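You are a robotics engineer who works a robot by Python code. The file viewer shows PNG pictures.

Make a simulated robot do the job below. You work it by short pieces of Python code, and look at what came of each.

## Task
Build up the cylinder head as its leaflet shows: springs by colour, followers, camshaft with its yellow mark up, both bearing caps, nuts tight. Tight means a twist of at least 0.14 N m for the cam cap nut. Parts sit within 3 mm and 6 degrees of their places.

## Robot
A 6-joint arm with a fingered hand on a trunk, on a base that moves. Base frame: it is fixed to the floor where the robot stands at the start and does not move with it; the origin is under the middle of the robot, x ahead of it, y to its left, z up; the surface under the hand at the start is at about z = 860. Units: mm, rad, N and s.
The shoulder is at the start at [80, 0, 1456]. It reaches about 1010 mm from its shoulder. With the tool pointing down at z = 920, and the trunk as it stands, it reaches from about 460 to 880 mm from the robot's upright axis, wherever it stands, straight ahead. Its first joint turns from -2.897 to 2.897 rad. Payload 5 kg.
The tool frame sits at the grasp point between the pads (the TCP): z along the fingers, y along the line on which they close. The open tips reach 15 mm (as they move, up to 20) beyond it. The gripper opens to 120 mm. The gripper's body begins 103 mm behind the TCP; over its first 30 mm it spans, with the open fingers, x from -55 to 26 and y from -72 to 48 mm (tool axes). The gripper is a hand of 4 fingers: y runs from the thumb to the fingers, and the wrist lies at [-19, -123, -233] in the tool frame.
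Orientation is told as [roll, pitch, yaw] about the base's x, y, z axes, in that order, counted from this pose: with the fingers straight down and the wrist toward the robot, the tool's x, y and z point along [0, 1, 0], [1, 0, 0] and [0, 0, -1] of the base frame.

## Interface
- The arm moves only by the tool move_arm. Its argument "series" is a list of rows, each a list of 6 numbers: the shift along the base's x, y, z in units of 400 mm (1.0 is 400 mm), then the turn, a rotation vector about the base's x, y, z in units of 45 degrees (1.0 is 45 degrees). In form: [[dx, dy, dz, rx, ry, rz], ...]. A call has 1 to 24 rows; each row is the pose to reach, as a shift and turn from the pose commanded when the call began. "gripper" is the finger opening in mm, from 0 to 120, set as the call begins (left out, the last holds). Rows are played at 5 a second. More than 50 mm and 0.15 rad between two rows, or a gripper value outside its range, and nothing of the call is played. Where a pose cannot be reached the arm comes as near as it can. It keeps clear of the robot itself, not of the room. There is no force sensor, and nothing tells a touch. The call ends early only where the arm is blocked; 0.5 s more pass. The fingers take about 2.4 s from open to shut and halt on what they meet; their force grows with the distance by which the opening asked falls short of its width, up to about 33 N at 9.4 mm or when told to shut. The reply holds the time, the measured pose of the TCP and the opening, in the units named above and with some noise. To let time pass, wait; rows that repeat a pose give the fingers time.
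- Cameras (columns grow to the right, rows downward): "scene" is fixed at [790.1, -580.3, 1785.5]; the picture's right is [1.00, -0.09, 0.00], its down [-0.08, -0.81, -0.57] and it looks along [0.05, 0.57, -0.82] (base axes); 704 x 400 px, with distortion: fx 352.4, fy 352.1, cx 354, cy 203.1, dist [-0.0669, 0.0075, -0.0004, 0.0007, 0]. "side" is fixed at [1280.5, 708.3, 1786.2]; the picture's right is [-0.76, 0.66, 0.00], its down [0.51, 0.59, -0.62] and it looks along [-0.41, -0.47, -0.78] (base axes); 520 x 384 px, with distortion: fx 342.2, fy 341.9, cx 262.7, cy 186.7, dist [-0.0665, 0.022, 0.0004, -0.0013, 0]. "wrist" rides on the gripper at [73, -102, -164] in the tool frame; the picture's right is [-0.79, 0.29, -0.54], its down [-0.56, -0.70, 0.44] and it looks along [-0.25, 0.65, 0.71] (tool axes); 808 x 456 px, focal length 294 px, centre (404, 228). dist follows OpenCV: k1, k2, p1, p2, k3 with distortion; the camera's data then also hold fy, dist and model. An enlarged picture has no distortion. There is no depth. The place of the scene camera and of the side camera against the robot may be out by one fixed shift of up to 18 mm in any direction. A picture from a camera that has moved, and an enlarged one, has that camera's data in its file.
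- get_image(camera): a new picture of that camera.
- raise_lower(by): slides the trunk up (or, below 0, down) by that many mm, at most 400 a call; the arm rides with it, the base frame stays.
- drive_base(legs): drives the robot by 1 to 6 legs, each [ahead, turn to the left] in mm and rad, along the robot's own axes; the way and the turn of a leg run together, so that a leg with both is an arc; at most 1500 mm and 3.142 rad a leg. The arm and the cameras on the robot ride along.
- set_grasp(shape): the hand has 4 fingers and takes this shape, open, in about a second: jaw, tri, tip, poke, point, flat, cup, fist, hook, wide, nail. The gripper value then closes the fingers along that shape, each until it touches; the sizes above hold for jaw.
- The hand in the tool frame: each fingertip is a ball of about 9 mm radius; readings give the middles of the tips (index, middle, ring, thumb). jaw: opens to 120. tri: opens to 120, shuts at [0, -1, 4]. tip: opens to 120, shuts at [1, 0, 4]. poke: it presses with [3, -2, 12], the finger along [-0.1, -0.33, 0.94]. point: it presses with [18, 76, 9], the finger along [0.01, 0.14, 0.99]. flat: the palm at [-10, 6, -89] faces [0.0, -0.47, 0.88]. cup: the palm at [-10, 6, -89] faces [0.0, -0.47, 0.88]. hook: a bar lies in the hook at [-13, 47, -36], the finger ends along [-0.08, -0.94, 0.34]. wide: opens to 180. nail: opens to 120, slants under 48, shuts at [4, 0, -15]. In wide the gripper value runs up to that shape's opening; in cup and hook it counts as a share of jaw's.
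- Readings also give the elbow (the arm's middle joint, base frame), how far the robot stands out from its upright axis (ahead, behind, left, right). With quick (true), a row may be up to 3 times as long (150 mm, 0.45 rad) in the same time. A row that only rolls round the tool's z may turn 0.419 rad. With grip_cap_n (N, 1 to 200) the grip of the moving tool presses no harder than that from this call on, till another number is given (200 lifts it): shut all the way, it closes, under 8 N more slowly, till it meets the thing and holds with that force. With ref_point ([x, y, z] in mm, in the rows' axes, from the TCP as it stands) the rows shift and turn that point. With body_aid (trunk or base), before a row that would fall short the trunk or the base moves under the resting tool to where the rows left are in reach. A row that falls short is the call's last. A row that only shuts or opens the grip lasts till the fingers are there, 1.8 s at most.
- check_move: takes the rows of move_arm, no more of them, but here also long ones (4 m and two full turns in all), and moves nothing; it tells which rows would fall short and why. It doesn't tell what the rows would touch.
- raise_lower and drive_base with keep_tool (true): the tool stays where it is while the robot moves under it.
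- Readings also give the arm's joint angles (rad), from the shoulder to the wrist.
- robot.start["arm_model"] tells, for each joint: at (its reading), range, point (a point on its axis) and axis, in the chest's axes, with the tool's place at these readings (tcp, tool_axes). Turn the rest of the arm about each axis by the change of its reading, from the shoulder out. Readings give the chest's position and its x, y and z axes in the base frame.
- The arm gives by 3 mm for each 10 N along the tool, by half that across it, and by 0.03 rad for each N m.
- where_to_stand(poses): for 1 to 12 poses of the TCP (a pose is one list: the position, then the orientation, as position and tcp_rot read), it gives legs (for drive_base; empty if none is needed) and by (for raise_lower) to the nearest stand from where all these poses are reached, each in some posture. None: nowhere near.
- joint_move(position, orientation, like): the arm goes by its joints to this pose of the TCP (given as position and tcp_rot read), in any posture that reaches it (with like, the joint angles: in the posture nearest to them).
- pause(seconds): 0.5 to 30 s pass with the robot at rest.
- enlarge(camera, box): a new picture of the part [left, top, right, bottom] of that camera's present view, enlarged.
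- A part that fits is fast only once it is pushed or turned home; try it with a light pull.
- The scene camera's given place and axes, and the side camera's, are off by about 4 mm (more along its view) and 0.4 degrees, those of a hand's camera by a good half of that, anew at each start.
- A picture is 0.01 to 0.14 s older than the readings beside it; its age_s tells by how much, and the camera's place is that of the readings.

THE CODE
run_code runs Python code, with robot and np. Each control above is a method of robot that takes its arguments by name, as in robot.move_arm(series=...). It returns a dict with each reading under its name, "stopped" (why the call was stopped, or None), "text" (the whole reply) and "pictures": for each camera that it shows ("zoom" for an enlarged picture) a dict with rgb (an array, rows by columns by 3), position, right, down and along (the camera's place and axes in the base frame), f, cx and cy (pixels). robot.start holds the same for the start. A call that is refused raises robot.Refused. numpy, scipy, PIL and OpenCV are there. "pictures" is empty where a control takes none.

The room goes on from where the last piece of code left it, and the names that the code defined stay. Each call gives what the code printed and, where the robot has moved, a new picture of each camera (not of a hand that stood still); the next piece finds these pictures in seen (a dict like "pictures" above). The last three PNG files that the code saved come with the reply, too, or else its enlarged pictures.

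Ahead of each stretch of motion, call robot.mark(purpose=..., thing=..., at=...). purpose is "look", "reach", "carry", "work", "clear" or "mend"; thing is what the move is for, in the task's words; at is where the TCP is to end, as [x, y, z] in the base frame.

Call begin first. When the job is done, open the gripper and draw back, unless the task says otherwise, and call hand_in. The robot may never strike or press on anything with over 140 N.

Request:
begin()

```text
The code runs in /workdir/runs/start0.
time: 0.0
position: [712.4, -67.2, 1244.3]
tcp_rot: [0.0, 0.001, -0.001]
gripper_width: 119.8
shape: jaw
fingertips: [[8.5, 68.9, 3.9], [-13.1, 69.4, 5.0], [-35.7, 68.6, -0.1], [0.2, -69.5, 2.2]]
joint angles: [0.168, 0.792, 0.0, 1.841, 0.11, -1.993, -0.089]
elbow: [395.8, -52.6, 1197.1]
trunk travel left (down, up): [-735.0, 105.0]
robot x, y, heading: [1.2, 1.6, -0.003]
stands out: [804.0, 296.0, 338.0, 338.0]
chest position: [0.2, 1.0, 1455.8]
chest axes: [[1.0, 0.0, -0.0001], [0.0, 1.0, 0.0], [0.0001, 0.0, 1.0]]
at 0 s; pictures: scene, wrist, side
```

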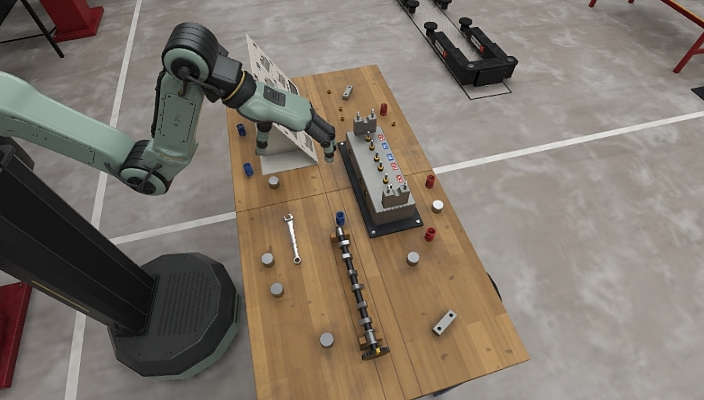

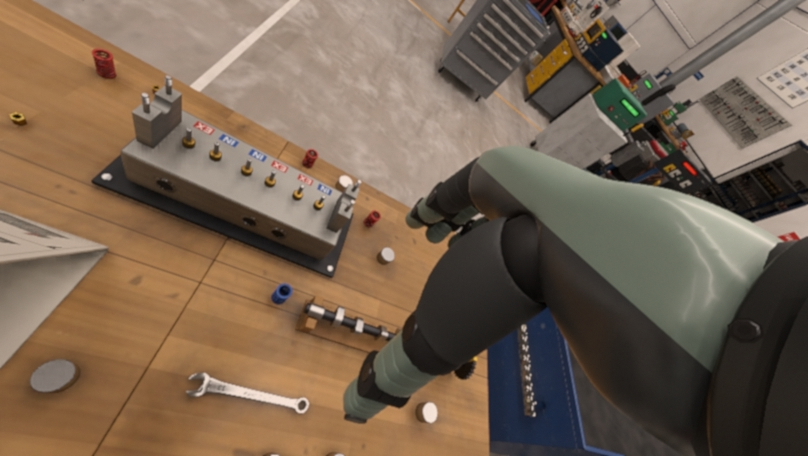

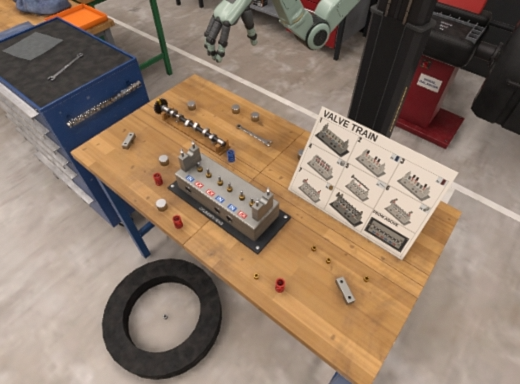

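```python
print(robot.start.keys())
from PIL import Image
import cv2
def save(p,name,scale=1):
    im=Image.fromarray(np.asarray(p['rgb']).astype(np.uint8))
    if scale!=1: im=im.resize((int(im.width*scale),int(im.height*scale)),Image.LANCZOS)
    im.save(name)
r=robot.enlarge(camera='side',box=[285,100,465,265])
print(r['text']); print(r['pictures'].keys()); z=r['pictures']['zoom']; print({k:(v if k!='rgb' else v.shape) for k,v in z.items()})
save(z,'a.png')
for k,v in robot.start['pictures'].items(): print(k,{kk:(vv if kk!='rgb' else vv.shape) for kk,vv in v.items()})
print(robot.start['arm_model'])
```

```text
dict_keys(['stopped', 'text', 'time', 'position', 'tcp_rot', 'gripper_width', 'shape', 'fingertips', 'joint angles', 'elbow', 'trunk travel left (down, up)', 'robot x, y, heading', 'stands out', 'chest position', 'chest axes', 'pictures', 'arm_model'])
2.27 times; it has an f, cx and cy of its own
dict_keys(['zoom'])
{'position': array([1280.5,  708.3, 1786.2]), 'right': array([-0.7551,  0.6557,  0.    ]), 'down': array([ 0.5128,  0.5905, -0.6232]), 'along': array([-0.4086, -0.4705, -0.7821]), 'f': 777.5, 'cx': -1.8, 'cy': 202.6, 'age_s': 0.112, 'rgb': (385, 520, 3)}
scene {'position': array([ 790.1, -580.3, 1785.5]), 'right': array([ 0.9956, -0.0937,  0.    ]), 'down': array([-0.0767, -0.8147, -0.5748]), 'along': array([ 0.0539,  0.5723, -0.8183]), 'f': 352.4, 'cx': 354.0, 'cy': 203.1, 'fy': 352.1, 'dist': array([-0.0669,  0.0075, -0.0004,  0.0007,  0.    ]), 'model': 'radial', 'age_s': 0.053, 'rgb': (400, 704, 3)}
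wrist {'position': array([ 609.1,    5.8, 1407.7]), 'right': array([ 0.2884, -0.7895,  0.5417]), 'down': array([-0.6996, -0.56  , -0.4439]), 'along': array([ 0.6538, -0.251 , -0.7138]), 'f': 294.1, 'cx': 404.0, 'cy': 228.0, 'age_s': 0.022, 'rgb': (456, 808, 3)}
side {'position': array([1280.5,  708.3, 1786.2]), 'right': array([-0.7551,  0.6557,  0.    ]), 'down': array([ 0.5128,  0.5905, -0.6232]), 'along': array([-0.4086, -0.4705, -0.7821]), 'f': 342.2, 'cx': 262.7, 'cy': 186.7, 'fy': 341.9, 'dist': array([-0.0665,  0.022 ,  0.0004, -0.0013,  0.    ]), 'model': 'radial', 'age_s': 0.112, 'rgb': (384, 520, 3)}
{'at': [0.1672, 0.7929, 0.0, 1.84167, 0.11013, -1.99334, -0.08849], 'range': [[-2.86234, 2.86234], [-1.15192, 2.16421], [0.0, 0.0], [0.03491, 2.56563], [-2.86234, 2.86234], [-2.00713, 2.00713], [-3.00197, 3.00197]], 'point': [[79.8, 0.0, 105.1], [79.8, 0.0, 0.1], [165.6, -14.4, -85.6], [392.6, -52.7, -258.0], [478.1, -67.1, -181.7], [588.7, -85.8, 20.4], [630.8, -85.8, -35.5]], 'axis': [[0.0001, 0.0, -1.0], [-0.1664, -0.9861, 0.0], [0.0, 0.0, 0.0], [-0.1664, -0.9861, 0.0], [0.4786, -0.0807, 0.8743], [-0.0707, -0.9961, -0.0533], [0.602, 0.0, -0.7985]], 'slides': [False, False, False, False, False, False, False], 'tcp': [711.7, -66.4, -212.6], 'tool_axes': [[0.0001, 1.0, 0.0001], [1.0, -0.0001, 0.0002], [0.0002, 0.0001, -1.0]]}
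at 0 s; pictures: a.png
```

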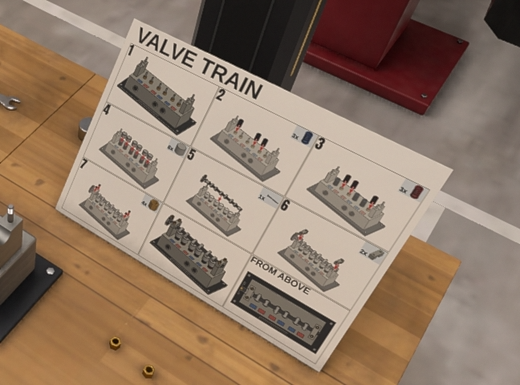

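```python
def zoom(cam,box,name=None,scale=1):
    r=robot.enlarge(camera=cam,box=box); z=r['pictures']['zoom']
    if name: save(z,name,scale)
    return z
z1=zoom('side',[305,110,385,170],'a.png',2)
z2=zoom('side',[350,135,450,210],'b.png',2)
z3=zoom('side',[290,145,380,212],'c.png',2)
```

```text
at 0 s; pictures: a.png, b.png, c.png
```

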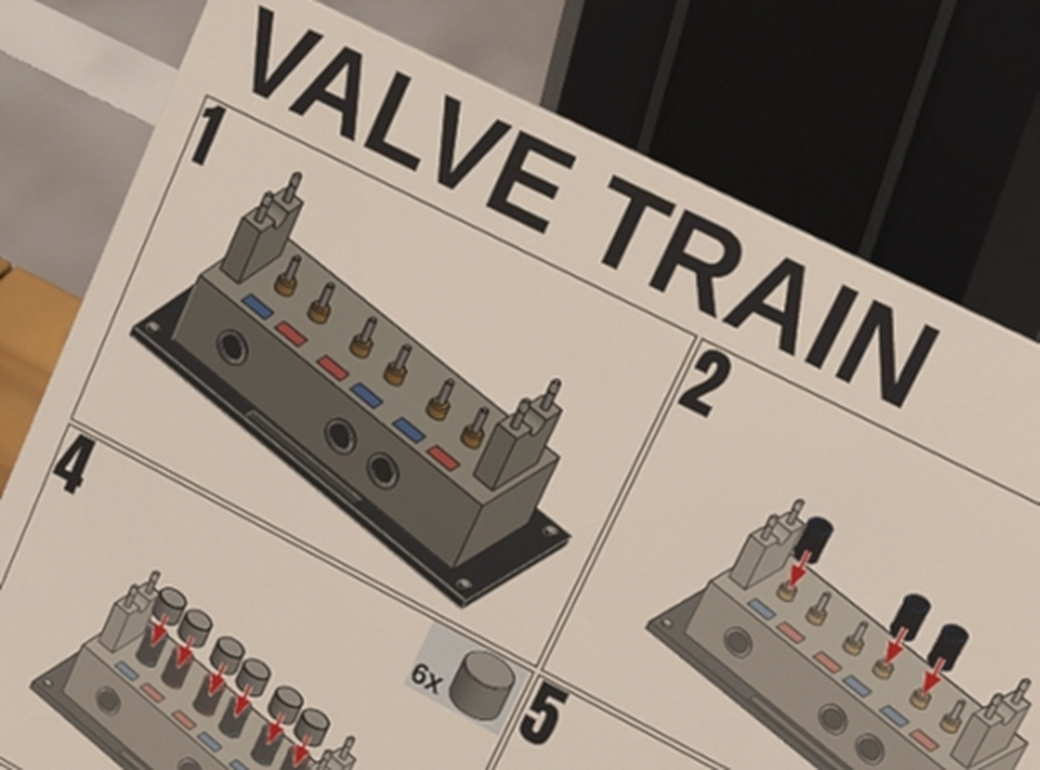

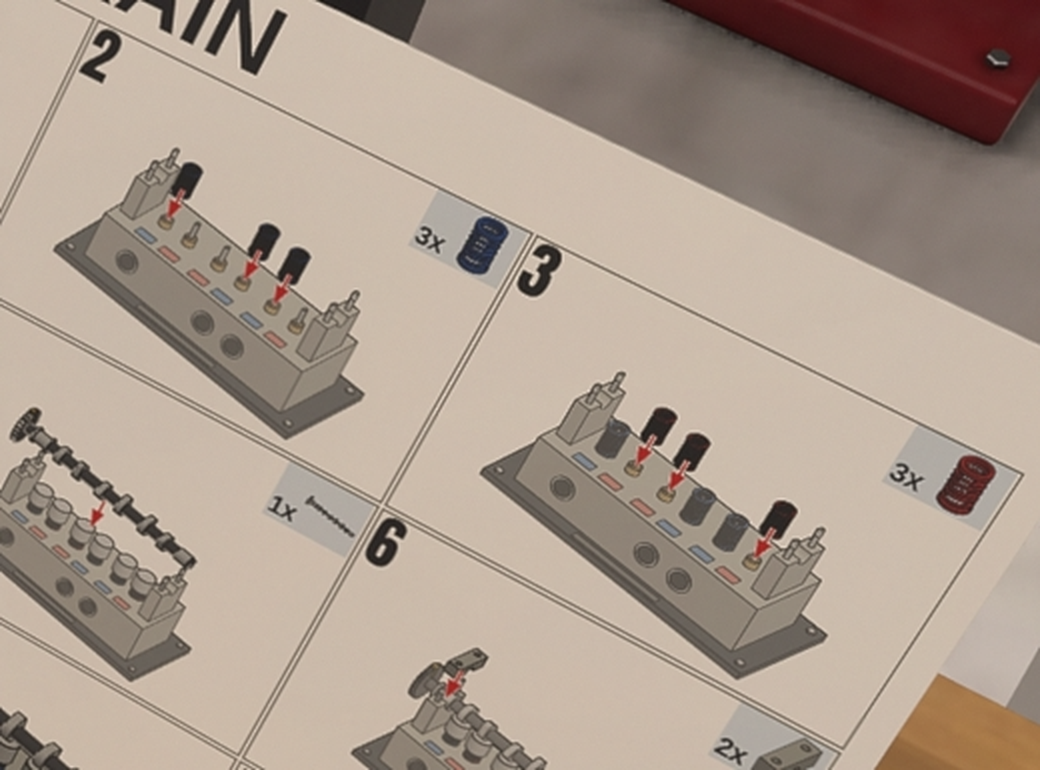

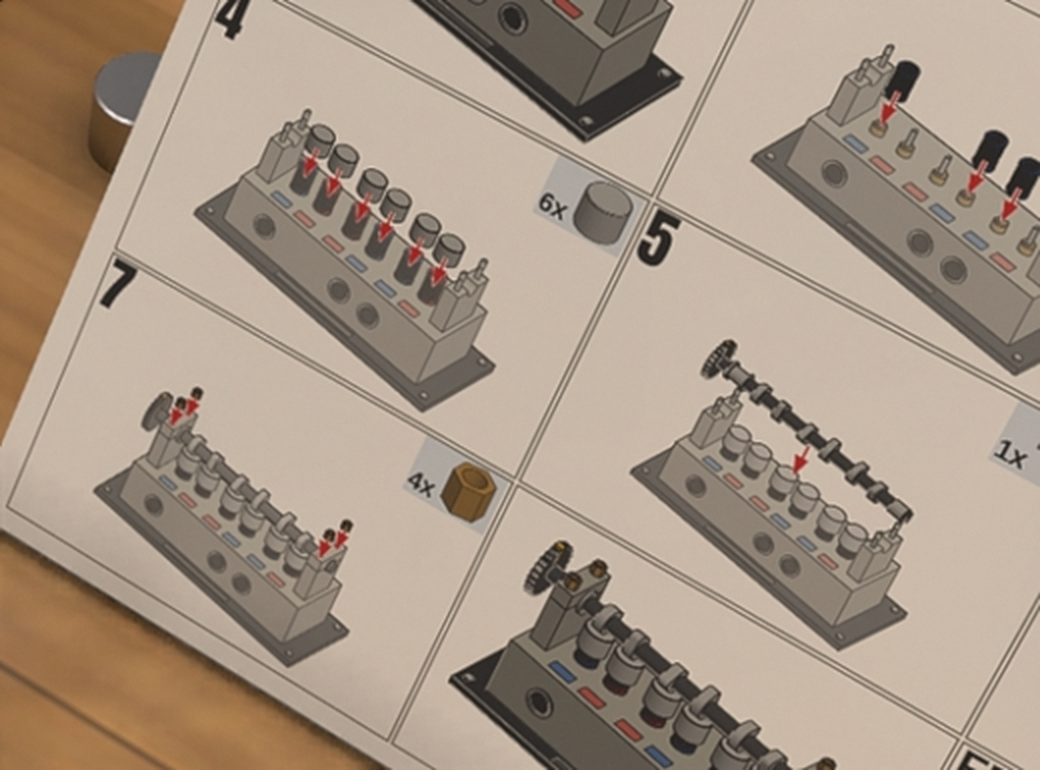

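```python
z1=zoom('side',[320,180,410,247],'a.png',2)
z2=zoom('side',[355,190,440,255],'b.png',2)
z3=zoom('side',[165,140,295,255],'c.png',2)
```

```text
at 0 s; pictures: a.png, b.png, c.png
```

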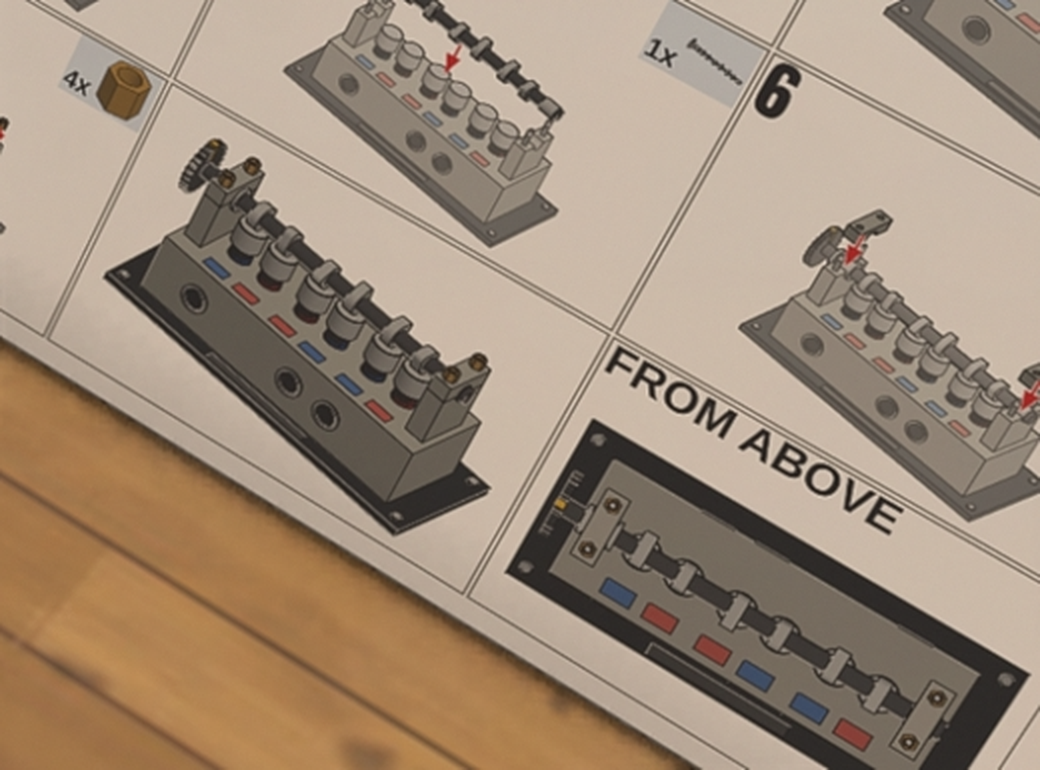

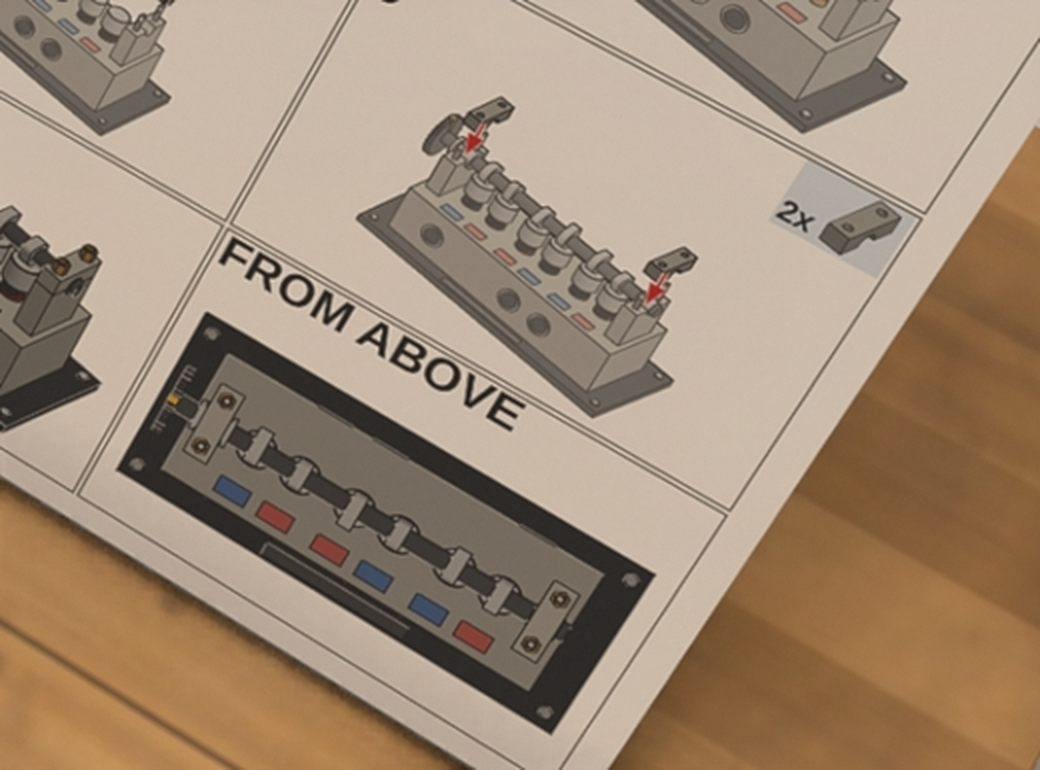

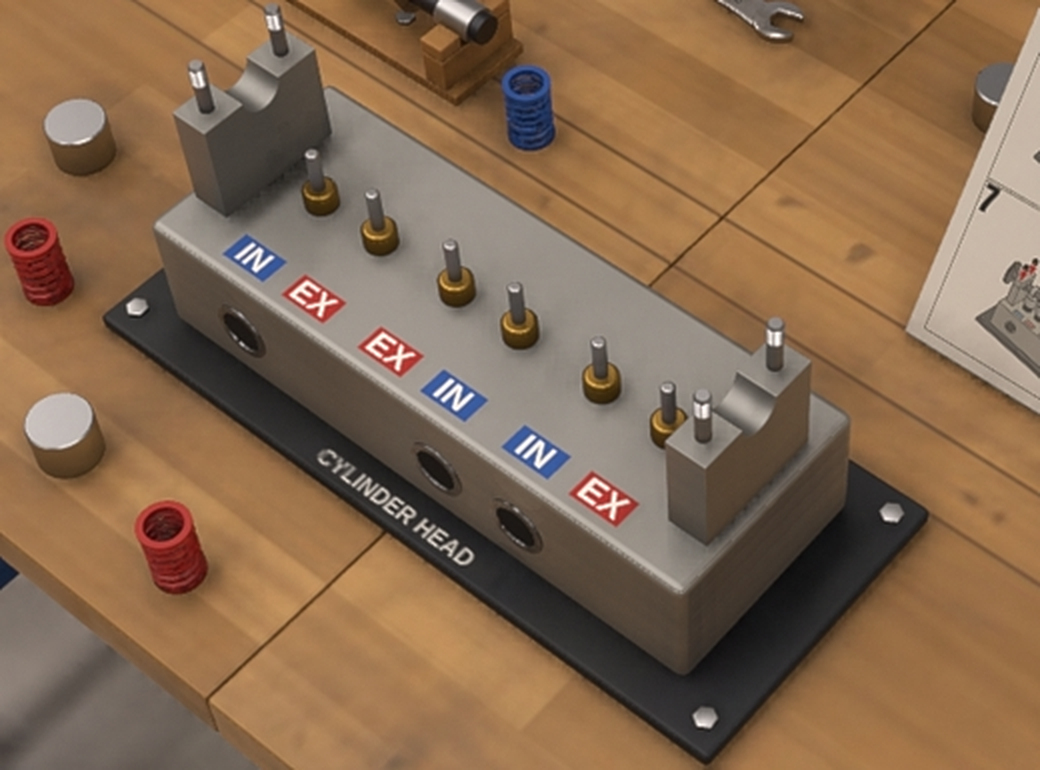

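```python
Z={}
def zz(key,cam,box,name=None,scale=2):
    z=zoom(cam,box,name,scale); z['scale']=scale; Z[key]=z; 
    print(key,z['rgb'].shape,z['f'],z['cx'],z['cy']); return z
zz('sc_head','scene',[325,100,445,240],'a.png')
zz('sc_cam','scene',[300,200,470,370],'b.png')
zz('sc_far','scene',[225,70,415,200],'c.png')
```

```text
sc_head (397, 704, 3) 989.7 263.9 292.5
sc_cam (397, 704, 3) 803.8 279.4 6.9
sc_far (397, 704, 3) 1054.4 456.5 405.9
at 0 s; pictures: a.png, b.png, c.png
```

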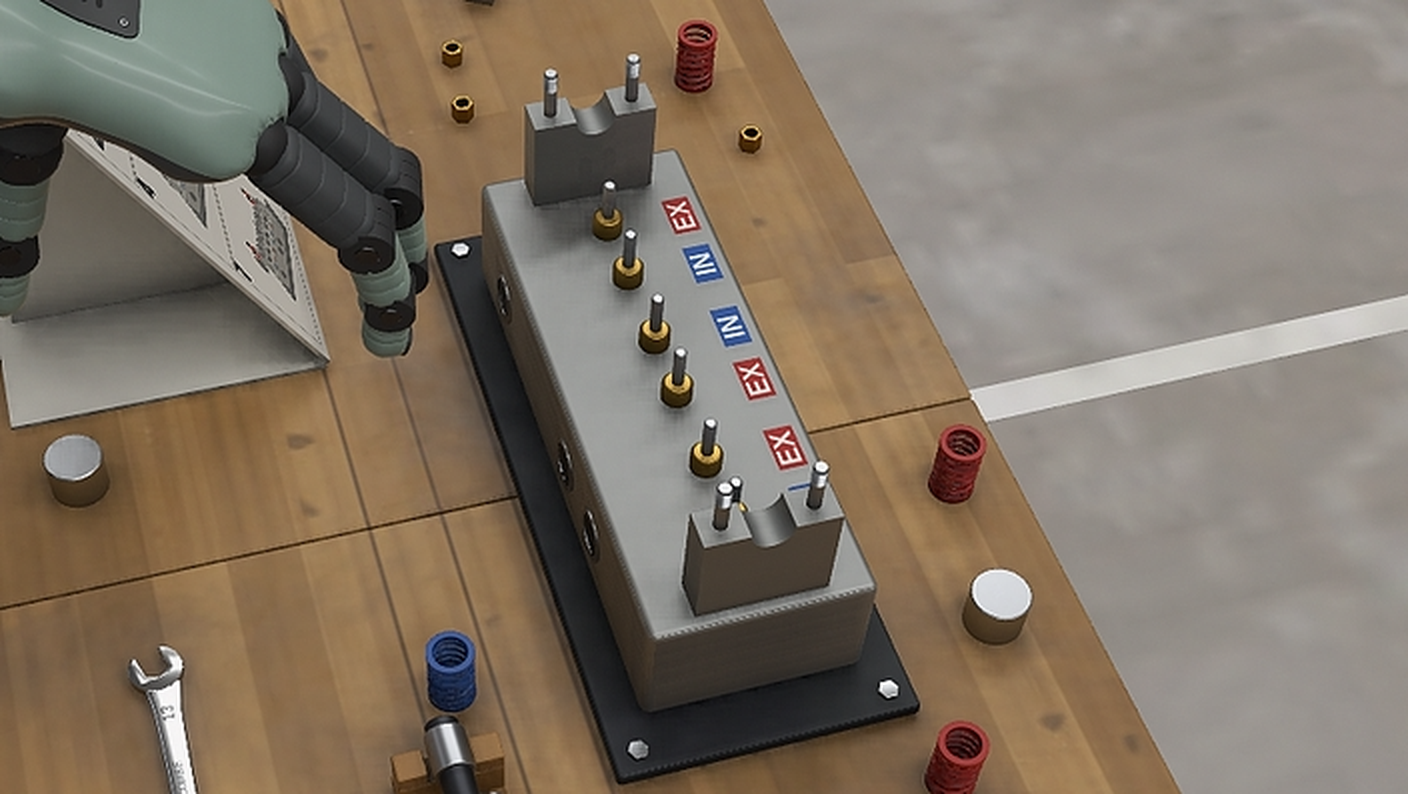

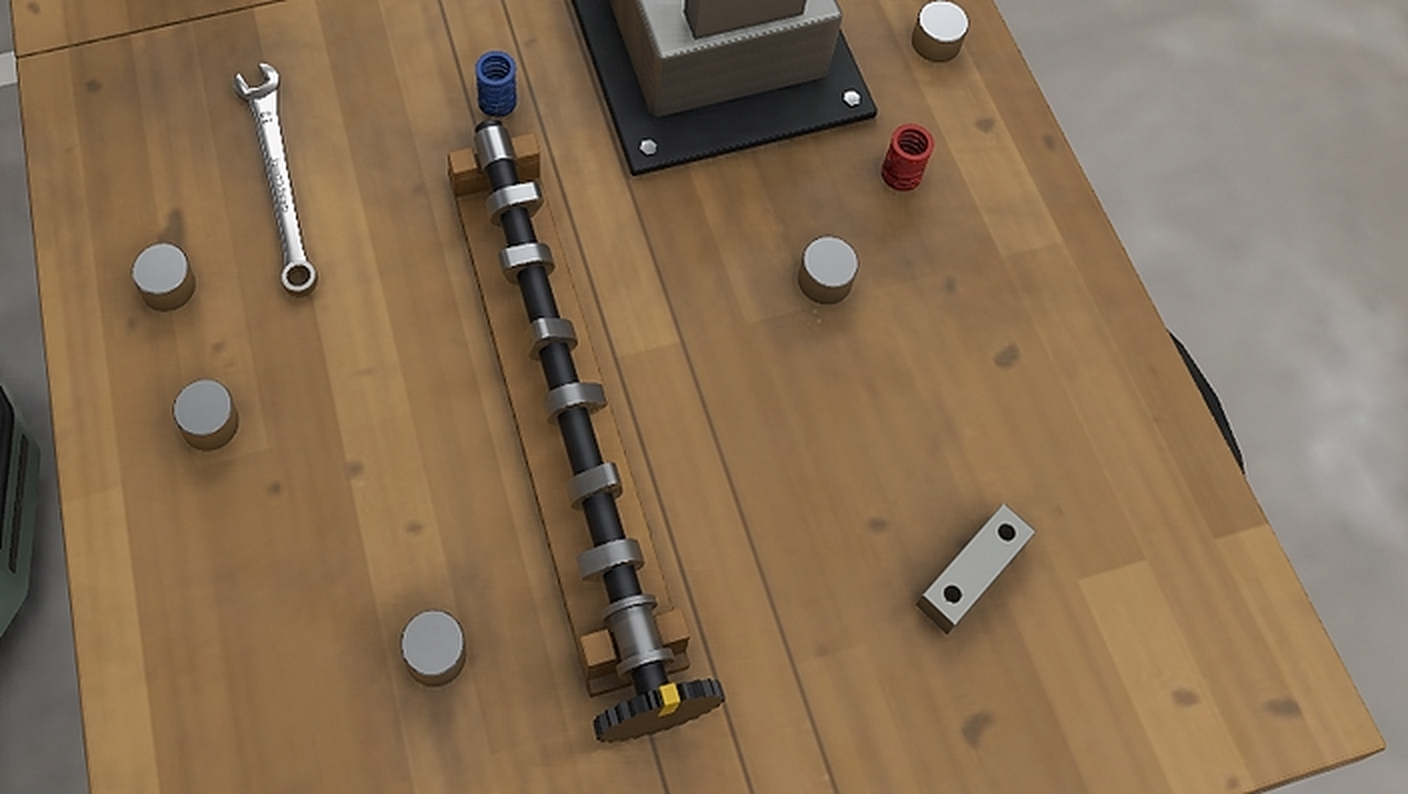

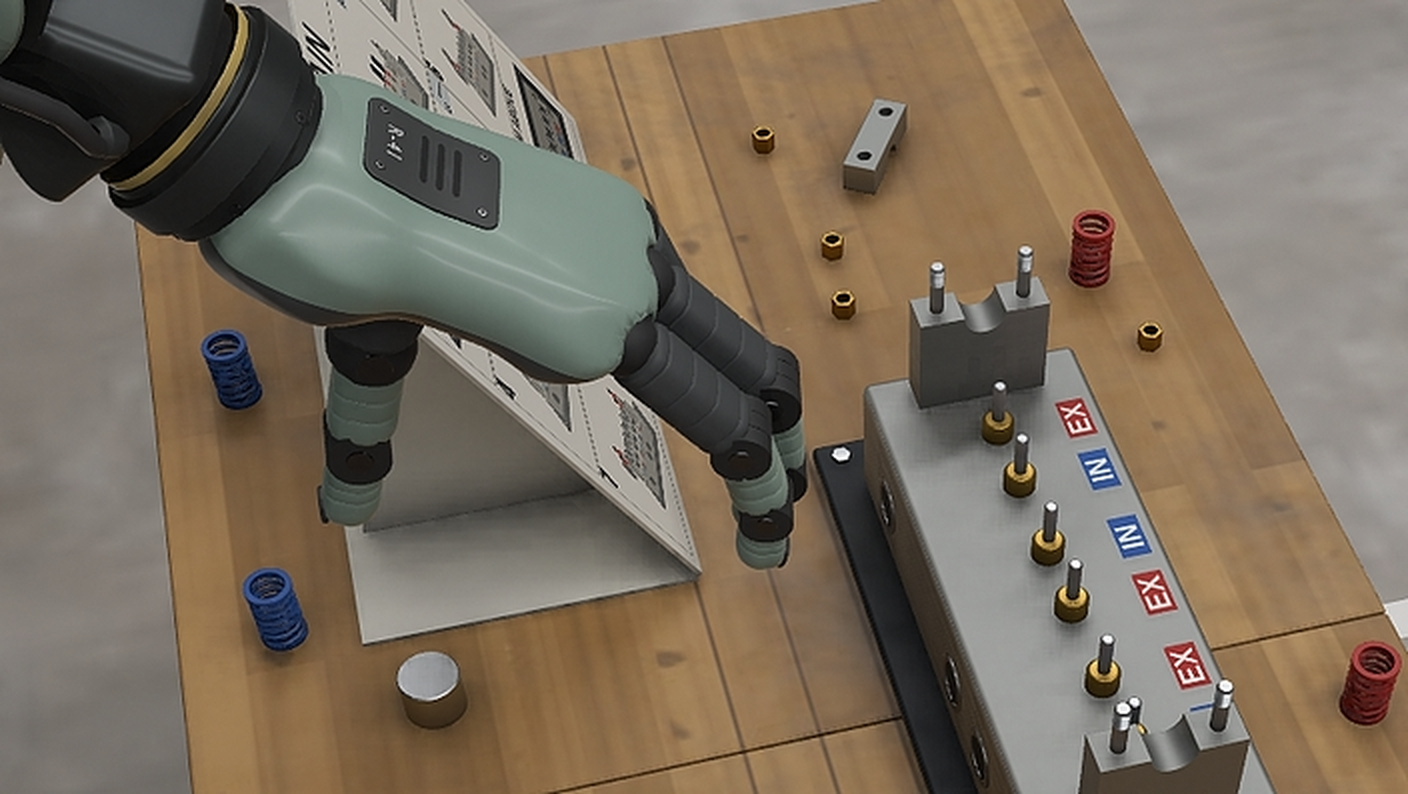

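```python
zz('wr_head','wrist',[80,60,380,285],'a.png')
zz('sd_head','side',[165,140,295,255],'b.png')
zz('sd_left','side',[110,85,290,175],'c.png')
```

```text
wr_head (456, 808, 3) 596.0 756.6 340.5
sd_head (385, 520, 3) 1138.0 369.4 156.1
sd_left (385, 520, 3) 974.1 441.6 356.6
at 0 s; pictures: a.png, b.png, c.png
```

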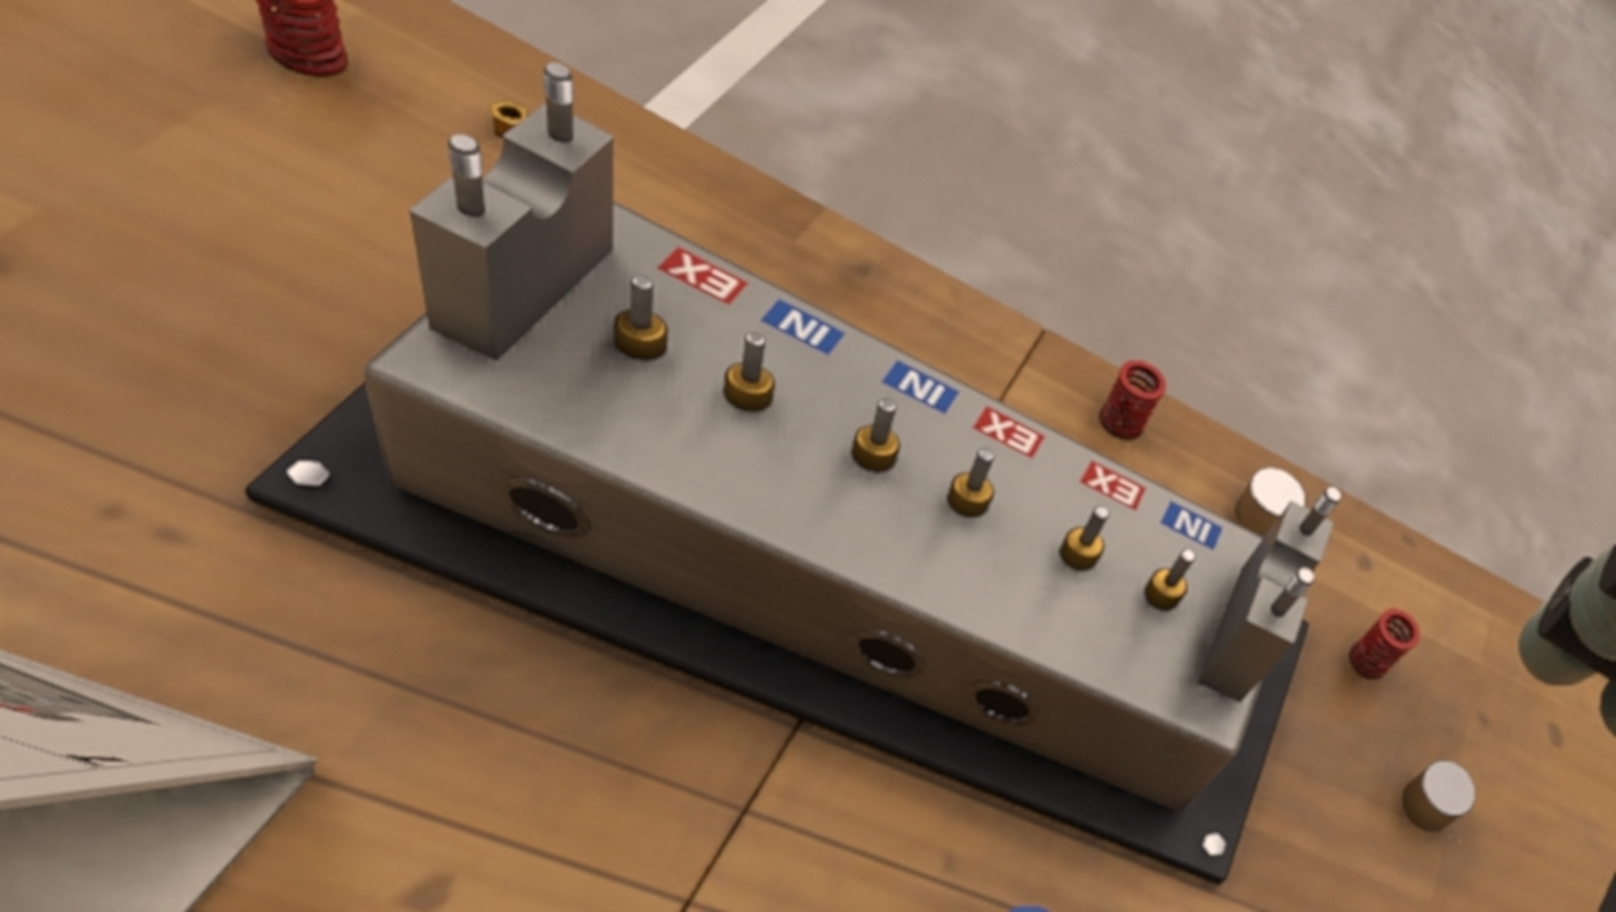

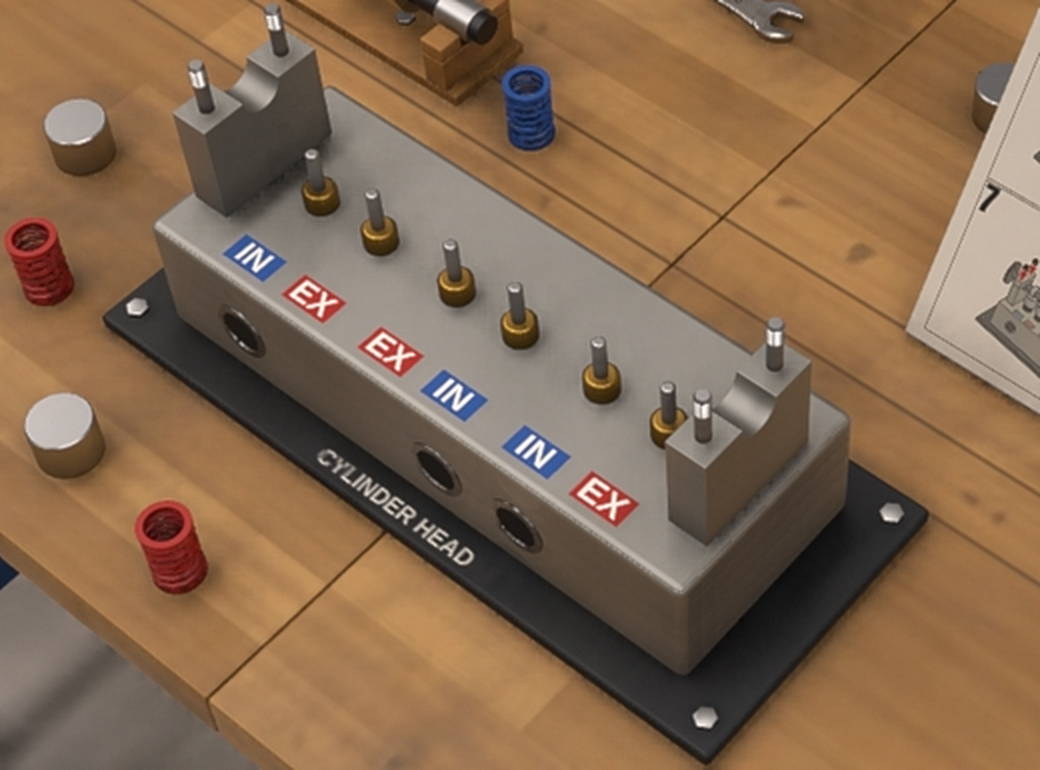

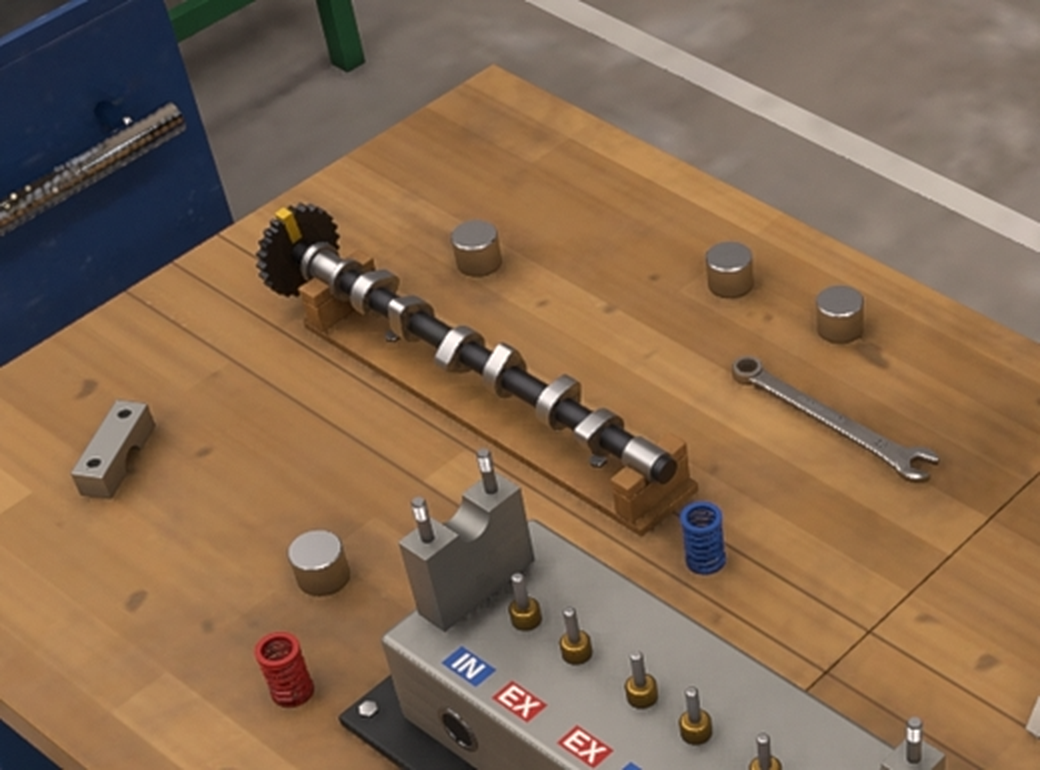

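```python
from scipy.optimize import least_squares
from scipy.spatial.transform import Rotation as Rot
def ray(z,u,v,s=None):
    s=z.get('scale',1) if s is None else s
    x=(u/s-z['cx'])/z['f']; y=(v/s-z['cy'])/z.get('fy',z['f'])
    if 'dist' in z:
        p=cv2.undistortPoints(np.array([[[x,y]]],float),np.eye(3),np.array(z['dist']))[0,0]; x,y=p
    d=x*z['right']+y*z['down']+z['along']; return np.array(z['position'],float),d/np.linalg.norm(d)
def tri(rays):
    A=np.zeros((3,3));b=np.zeros(3)
    for o,d in rays:
        M=np.eye(3)-np.outer(d,d);A+=M;b+=M@o
    p=np.linalg.solve(A,b)
    return p,[float(np.linalg.norm(np.cross(p-o,d))) for o,d in rays]
def onz(r,zv):
    o,d=r; return o+d*(zv-o[2])/d[2]
obs={
'v1':[('sc_head',736,482),('sd_head',312,153),('wr_head',1188,555)],
'v2':[('sc_head',710,424),('sd_head',373,194),('wr_head',1101,512)],
'v3':[('sc_head',681,353),('sd_head',450,243),('wr_head',985,455)],
'v4':[('sc_head',657,298),('sd_head',515,286),('wr_head',886,405)],
'v5':[('sc_head',630,234),('sd_head',599,341),('wr_head',756,339)],
'v6':[('sc_head',610,185),('sd_head',668,386),('wr_head',641,283)],
'An':[('sc_head',724,488),('sd_head',273,9),('wr_head',1305,575)],
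'Af':[('sc_head',821,467),('sd_head',196,65),('wr_head',1333,493)],
'Bn':[('sc_head',551,74),('sd_head',776,323),('wr_head',463,143)],
'Bf':[('sc_head',633,59),('sd_head',702,395),('wr_head',557,70)],
'bolt_Bn':[('sc_head',460,248),('sd_head',891,511),('wr_head',308,471)],
'bolt_An':[('sc_head',638,748),('wr_head',1215,843)],
'bolt_Af':[('sc_head',888,688),('sd_head',136,305)],
'red1':[('sc_head',962,441),('sd_head',164,521),('wr_head',1141,379)],
'red2':[('sc_head',964,741),('sd_head',32,236),('wr_head',1400,628)],
'fol1':[('sc_head',1001,592),('sd_head',60,420),('wr_head',1277,490)],
'fol2':[('sc_cam',830,261),('sd_head',76,121),('wr_head',1448,786)],
'blue1':[('sc_head',450,650),('sd_head',526,81)],
'fol3':[('sc_cam',160,267),('sd_left',840,300)],
'fol4':[('sc_cam',203,405),('sd_left',730,256)],
'fol5':[('sc_cam',433,641),('sd_left',474,235)],
'cap1a':[('sc_cam',953,594),('sd_left',124,413)],
'cap1b':[('sc_cam',1006,531),('sd_left',94,463)],
'ring':[('sc_cam',298,274),('sd_left',746,367)],
'mark':[('sc_cam',668,692),('sd_left',284,214)],
}
for k,o in obs.items():
    rs=[ray(Z[c],u,v) for c,u,v in o]
    p,e=tri(rs); s=''
    if len(rs)==3: s=str(np.round(tri(rs[:2])[0],1))+' %.1f'%tri(rs[:2])[1][0]
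    print(k,np.round(p,1),np.round(e,1),s)
```

```text
v1 [951.   22.7 988.5] [7.2 2.3 7.7] [954.4  27.1 993.3] 1.0
v2 [943.9  62.  987.8] [7.3 2.2 7.7] [947.1  66.6 992.6] 1.2
v3 [935.  110.8 988.4] [8.  2.1 8.4] [938.6 115.3 994.1] 1.1
v4 [927.8 150.5 988.6] [8.5 2.3 8.7] [931.4 155.3 994.6] 1.6
v5 [919.2 199.5 988.6] [8.9 1.9 9. ] [922.7 204.5 994.9] 1.5
v6 [912.2 238.9 988.4] [9.4 1.7 9.4] [915.9 243.7 995.5] 1.4
An [ 934.3  -20.3 1041. ] [6.9 2.4 7.3] [ 937.6  -15.8 1045.1] 1.1
Af [ 982.   -12.1 1040.9] [7.  2.1 7.5] [ 985.2   -7.8 1045.6] 0.8
Bn [ 881.9  274.2 1041. ] [9.4 1.2 9.3] [ 885.4  278.9 1048.1] 1.5
Bf [ 929.1  282.7 1040.8] [9.3 1.4 9.1] [ 932.4  287.1 1048.1] 1.6
bolt_Bn [830.  302.1 882.5] [9.1 2.7 9.2] [833.4 306.6 889.1] 2.7
bolt_An [892.2 -65.9 888.6] [5.4 5.4] 
bolt_Af [1036.5  -36.8  885.8] [1.4 1.4] 
red1 [1099.6  100.5  908.1] [8.  2.4 8.6] [1102.4  104.5  914.9] 0.8
red2 [1057.7  -91.8  908.1] [6.6 2.1 7.4] [1060.6  -87.8  912.7] 0.4
fol1 [1103.4    6.9  893.4] [6.9 2.1 7.5] [1106.    10.8  898.7] 0.6
fol2 [ 994.3 -161.   893.2] [5.  2.7 6. ] [ 997.  -158.   896.7] 1.1
blue1 [804.8  -9.5 913.9] [2.2 2.2] 
fol3 [ 592.8 -125.7  898.1] [3.1 3.1] 
fol4 [ 621.  -215.5  897.1] [2.6 2.6] 
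fol5 [ 746.1 -357.7  895.4] [2.2 2.2] 
cap1a [1027.1 -357.9  890.4] [1.1 1.1] 
cap1b [1064.4 -327.1  890.4] [1.1 1.1] 
ring [ 674.3 -129.7  880.8] [3.6 3.6] 
mark [ 862.5 -404.7  944.4] [1.9 1.9]
at 0 s; pictures: none, as the robot has not moved
```

```python
for i in range(5):
    r=robot.get_image(camera='wrist'); p=r['pictures']['wrist']
    print(p['position'],p['right'],p['along'],[k for k in r if k not in('pictures','text')] if i==0 else '', r.get('position'))
print(r['text'])
zz('sd_hand','side',[195,0,285,66],'a.png')
zz('sc_base','scene',[90,220,400,400],'b.png')
zz('sd_far','side',[230,210,440,365],'c.png')
```

```text
[ 609.1    5.8 1407.7] [ 0.2884 -0.7895  0.5417] [ 0.6538 -0.251  -0.7138] ['stopped', 'taken'] None
[ 609.1    5.8 1407.7] [ 0.2884 -0.7895  0.5417] [ 0.6538 -0.251  -0.7138]  None
[ 609.1    5.8 1407.7] [ 0.2884 -0.7895  0.5417] [ 0.6538 -0.251  -0.7138]  None
[ 609.1    5.8 1407.7] [ 0.2884 -0.7895  0.5417] [ 0.6538 -0.251  -0.7138]  None
[ 609.1    5.8 1407.7] [ 0.2884 -0.7895  0.5417] [ 0.6538 -0.251  -0.7138]  None
taken
sd_hand (385, 520, 3) 1910.0 388.4 1065.1
sc_base (397, 704, 3) 724.8 592.9 -35.0
sd_far (385, 520, 3) 819.2 80.0 -56.0
at 0 s; pictures: a.png, b.png, c.png
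```

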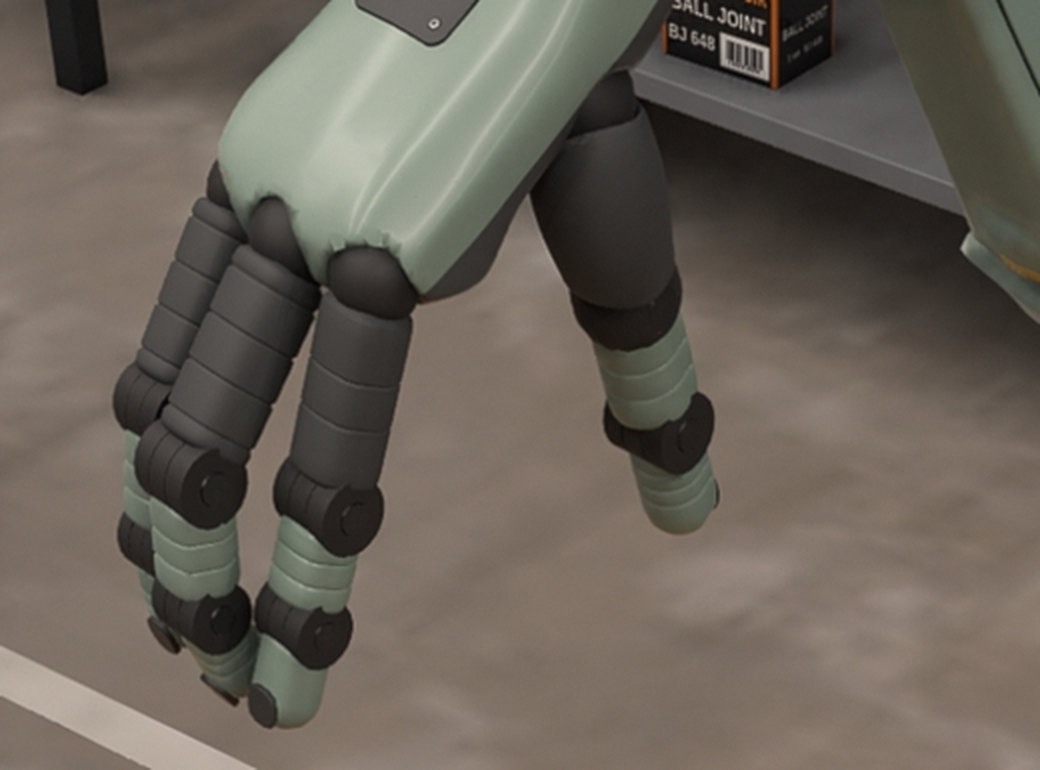

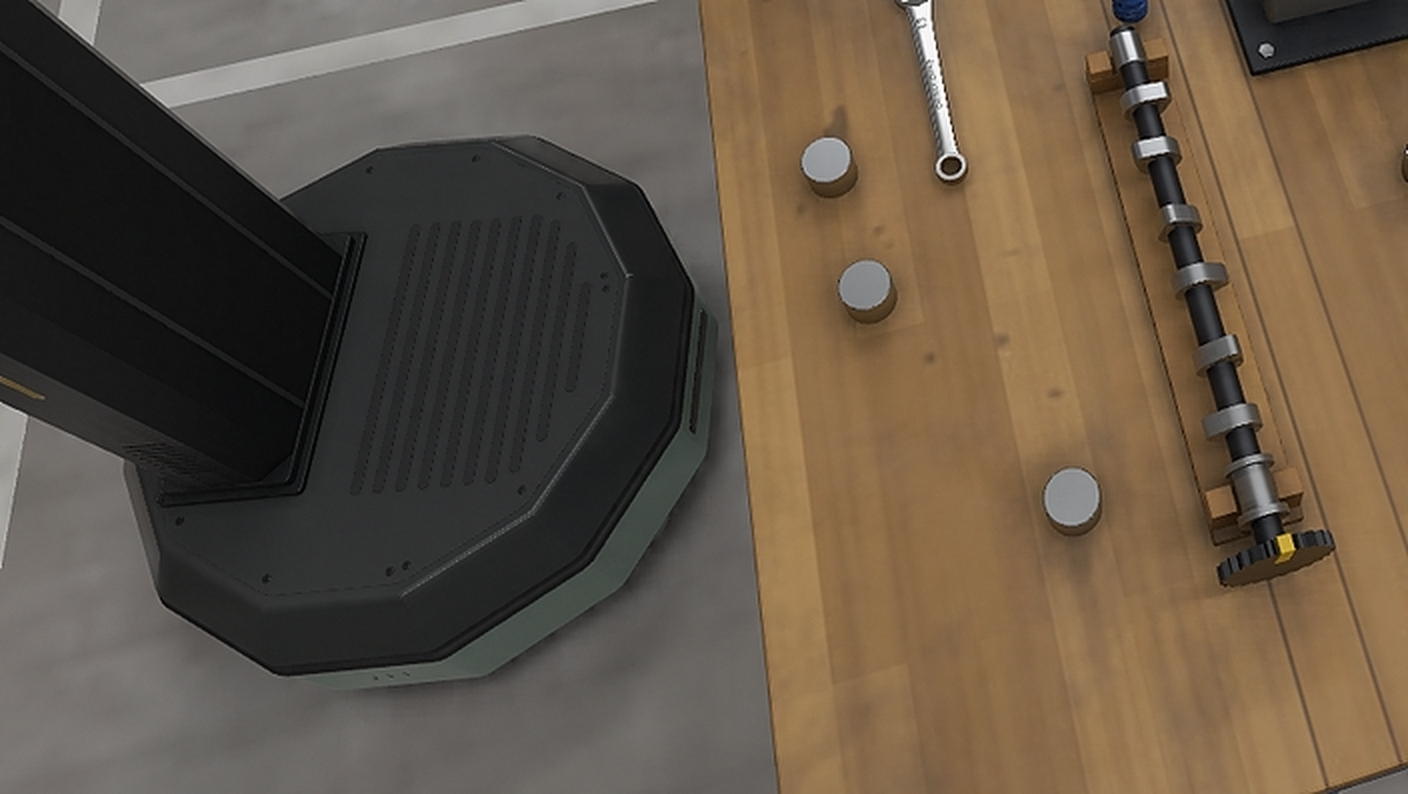

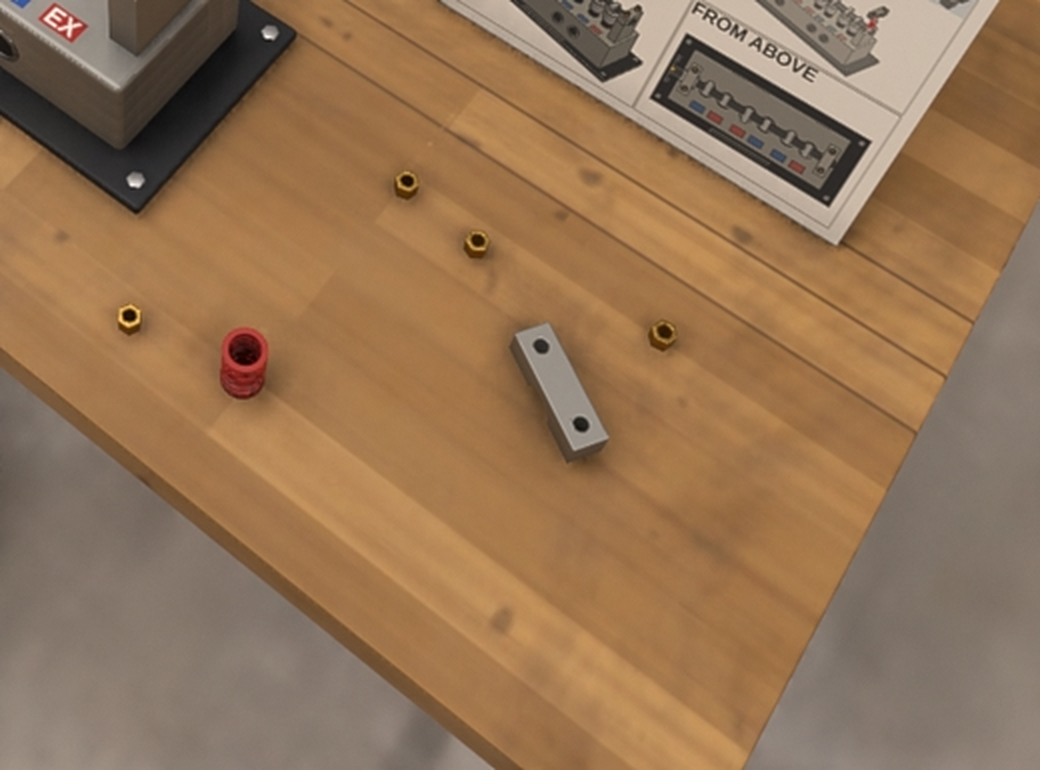

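```python
import time,pickle
CAL={'scene':np.zeros(6),'side':np.zeros(6),'wrist':np.zeros(6)}
def campose(z,cal=None):
    cal=CAL if cal is None else cal
    if '_R' not in z:
        R=np.column_stack([z['right'],z['down'],z['along']]); U,_,Vt=np.linalg.svd(R); z['_R']=U@Vt
    R=z['_R']; c=cal[z['cam']]; dR=Rot.from_rotvec(c[3:]).as_matrix()
    if z['cam']=='wrist': return np.array(z['position'])+R@c[:3]+z.get('dp',0), R@dR
    return np.array(z['position'])+c[:3], dR@R
def proj(z,P,cal=None,s=1):
    o,R=campose(z,cal); Q=(np.asarray(P,float)-o)@R
    zz_=np.where(Q[...,2]>1,Q[...,2],1e-3)
    return np.stack([(Q[...,0]/zz_*z['f']+z['cx'])*s,(Q[...,1]/zz_*z['f']+z['cy'])*s],-1)
def ray(z,u,v,s=None,cal=None):
    s=z.get('scale',1) if s is None else s
    o,R=campose(z,cal); d=R@np.array([(u/s-z['cx'])/z['f'],(v/s-z['cy'])/z['f'],1]); return o,d/np.linalg.norm(d)
def zoom(cam,box,name=None,scale=1):
    r=robot.enlarge(camera=cam,box=[float(b) for b in box]); z=dict(r['pictures']['zoom']); z['cam']=cam; z['scale']=scale
    if name: save(z,name,scale)
    return z
for k,z in Z.items(): z['cam']={'sc':'scene','sd':'side','wr':'wrist'}[k[:2]]
SZ={'scene':(704,400),'side':(520,384),'wrist':(808,456)}
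def tiles(cam,reg,k):
    W,H=SZ[cam]; w,h=W/k,H/k; out=[]
    nx=int(np.ceil((reg[2]-reg[0]-w)/(w*0.92)))+1; ny=int(np.ceil((reg[3]-reg[1]-h)/(h*0.92)))+1
    for x in np.linspace(reg[0],reg[2]-w,max(nx,1)):
        for y in np.linspace(reg[1],reg[3]-h,max(ny,1)):
            out.append(zoom(cam,[x,y,x+w,y+h]))
    return out
t=time.time()
T0={'scene':tiles('scene',[220,60,535,400],4),'side':tiles('side',[70,70,465,384],4),'wrist':tiles('wrist',[0,0,540,456],3)}
print({k:len(v) for k,v in T0.items()},time.time()-t)
def ortho(ts,xr,yr,zv,res=1.0,cal=None):
    # picture: columns = -y (right), rows = -x (down)
    xs=np.arange(xr[1],xr[0],-res); ys=np.arange(yr[1],yr[0],-res)
    Yg,Xg=np.meshgrid(ys,xs); P=np.stack([Xg,Yg,np.full_like(Xg,zv)],-1)
    out=np.zeros(P.shape[:2]+(3,),np.uint8); best=np.zeros(P.shape[:2])
    for z in ts:
        uv=proj(z,P,cal); H,W=z['rgb'].shape[:2]
        m=np.minimum(np.minimum(uv[...,0],W-uv[...,0]),np.minimum(uv[...,1],H-uv[...,1]))
        sel=m>np.maximum(best,1)
        if not sel.any(): continue
        im=cv2.remap(np.ascontiguousarray(z['rgb']).astype(np.uint8),(uv[...,0]-.5).astype(np.float32),(uv[...,1]-.5).astype(np.float32),cv2.INTER_CUBIC)
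        out[sel]=im[sel]; best[sel]=m[sel]
    return out
for n,c,zv in zip('abc',T0,[874,874,860]):
    Image.fromarray(ortho(T0[c],(400,1300),(-600,850),zv)).save(n+'.png')
```

```text
{'scene': 8, 'side': 16, 'wrist': 12} 19.17325186729431
at 0 s; pictures: a.png, b.png, c.png
```

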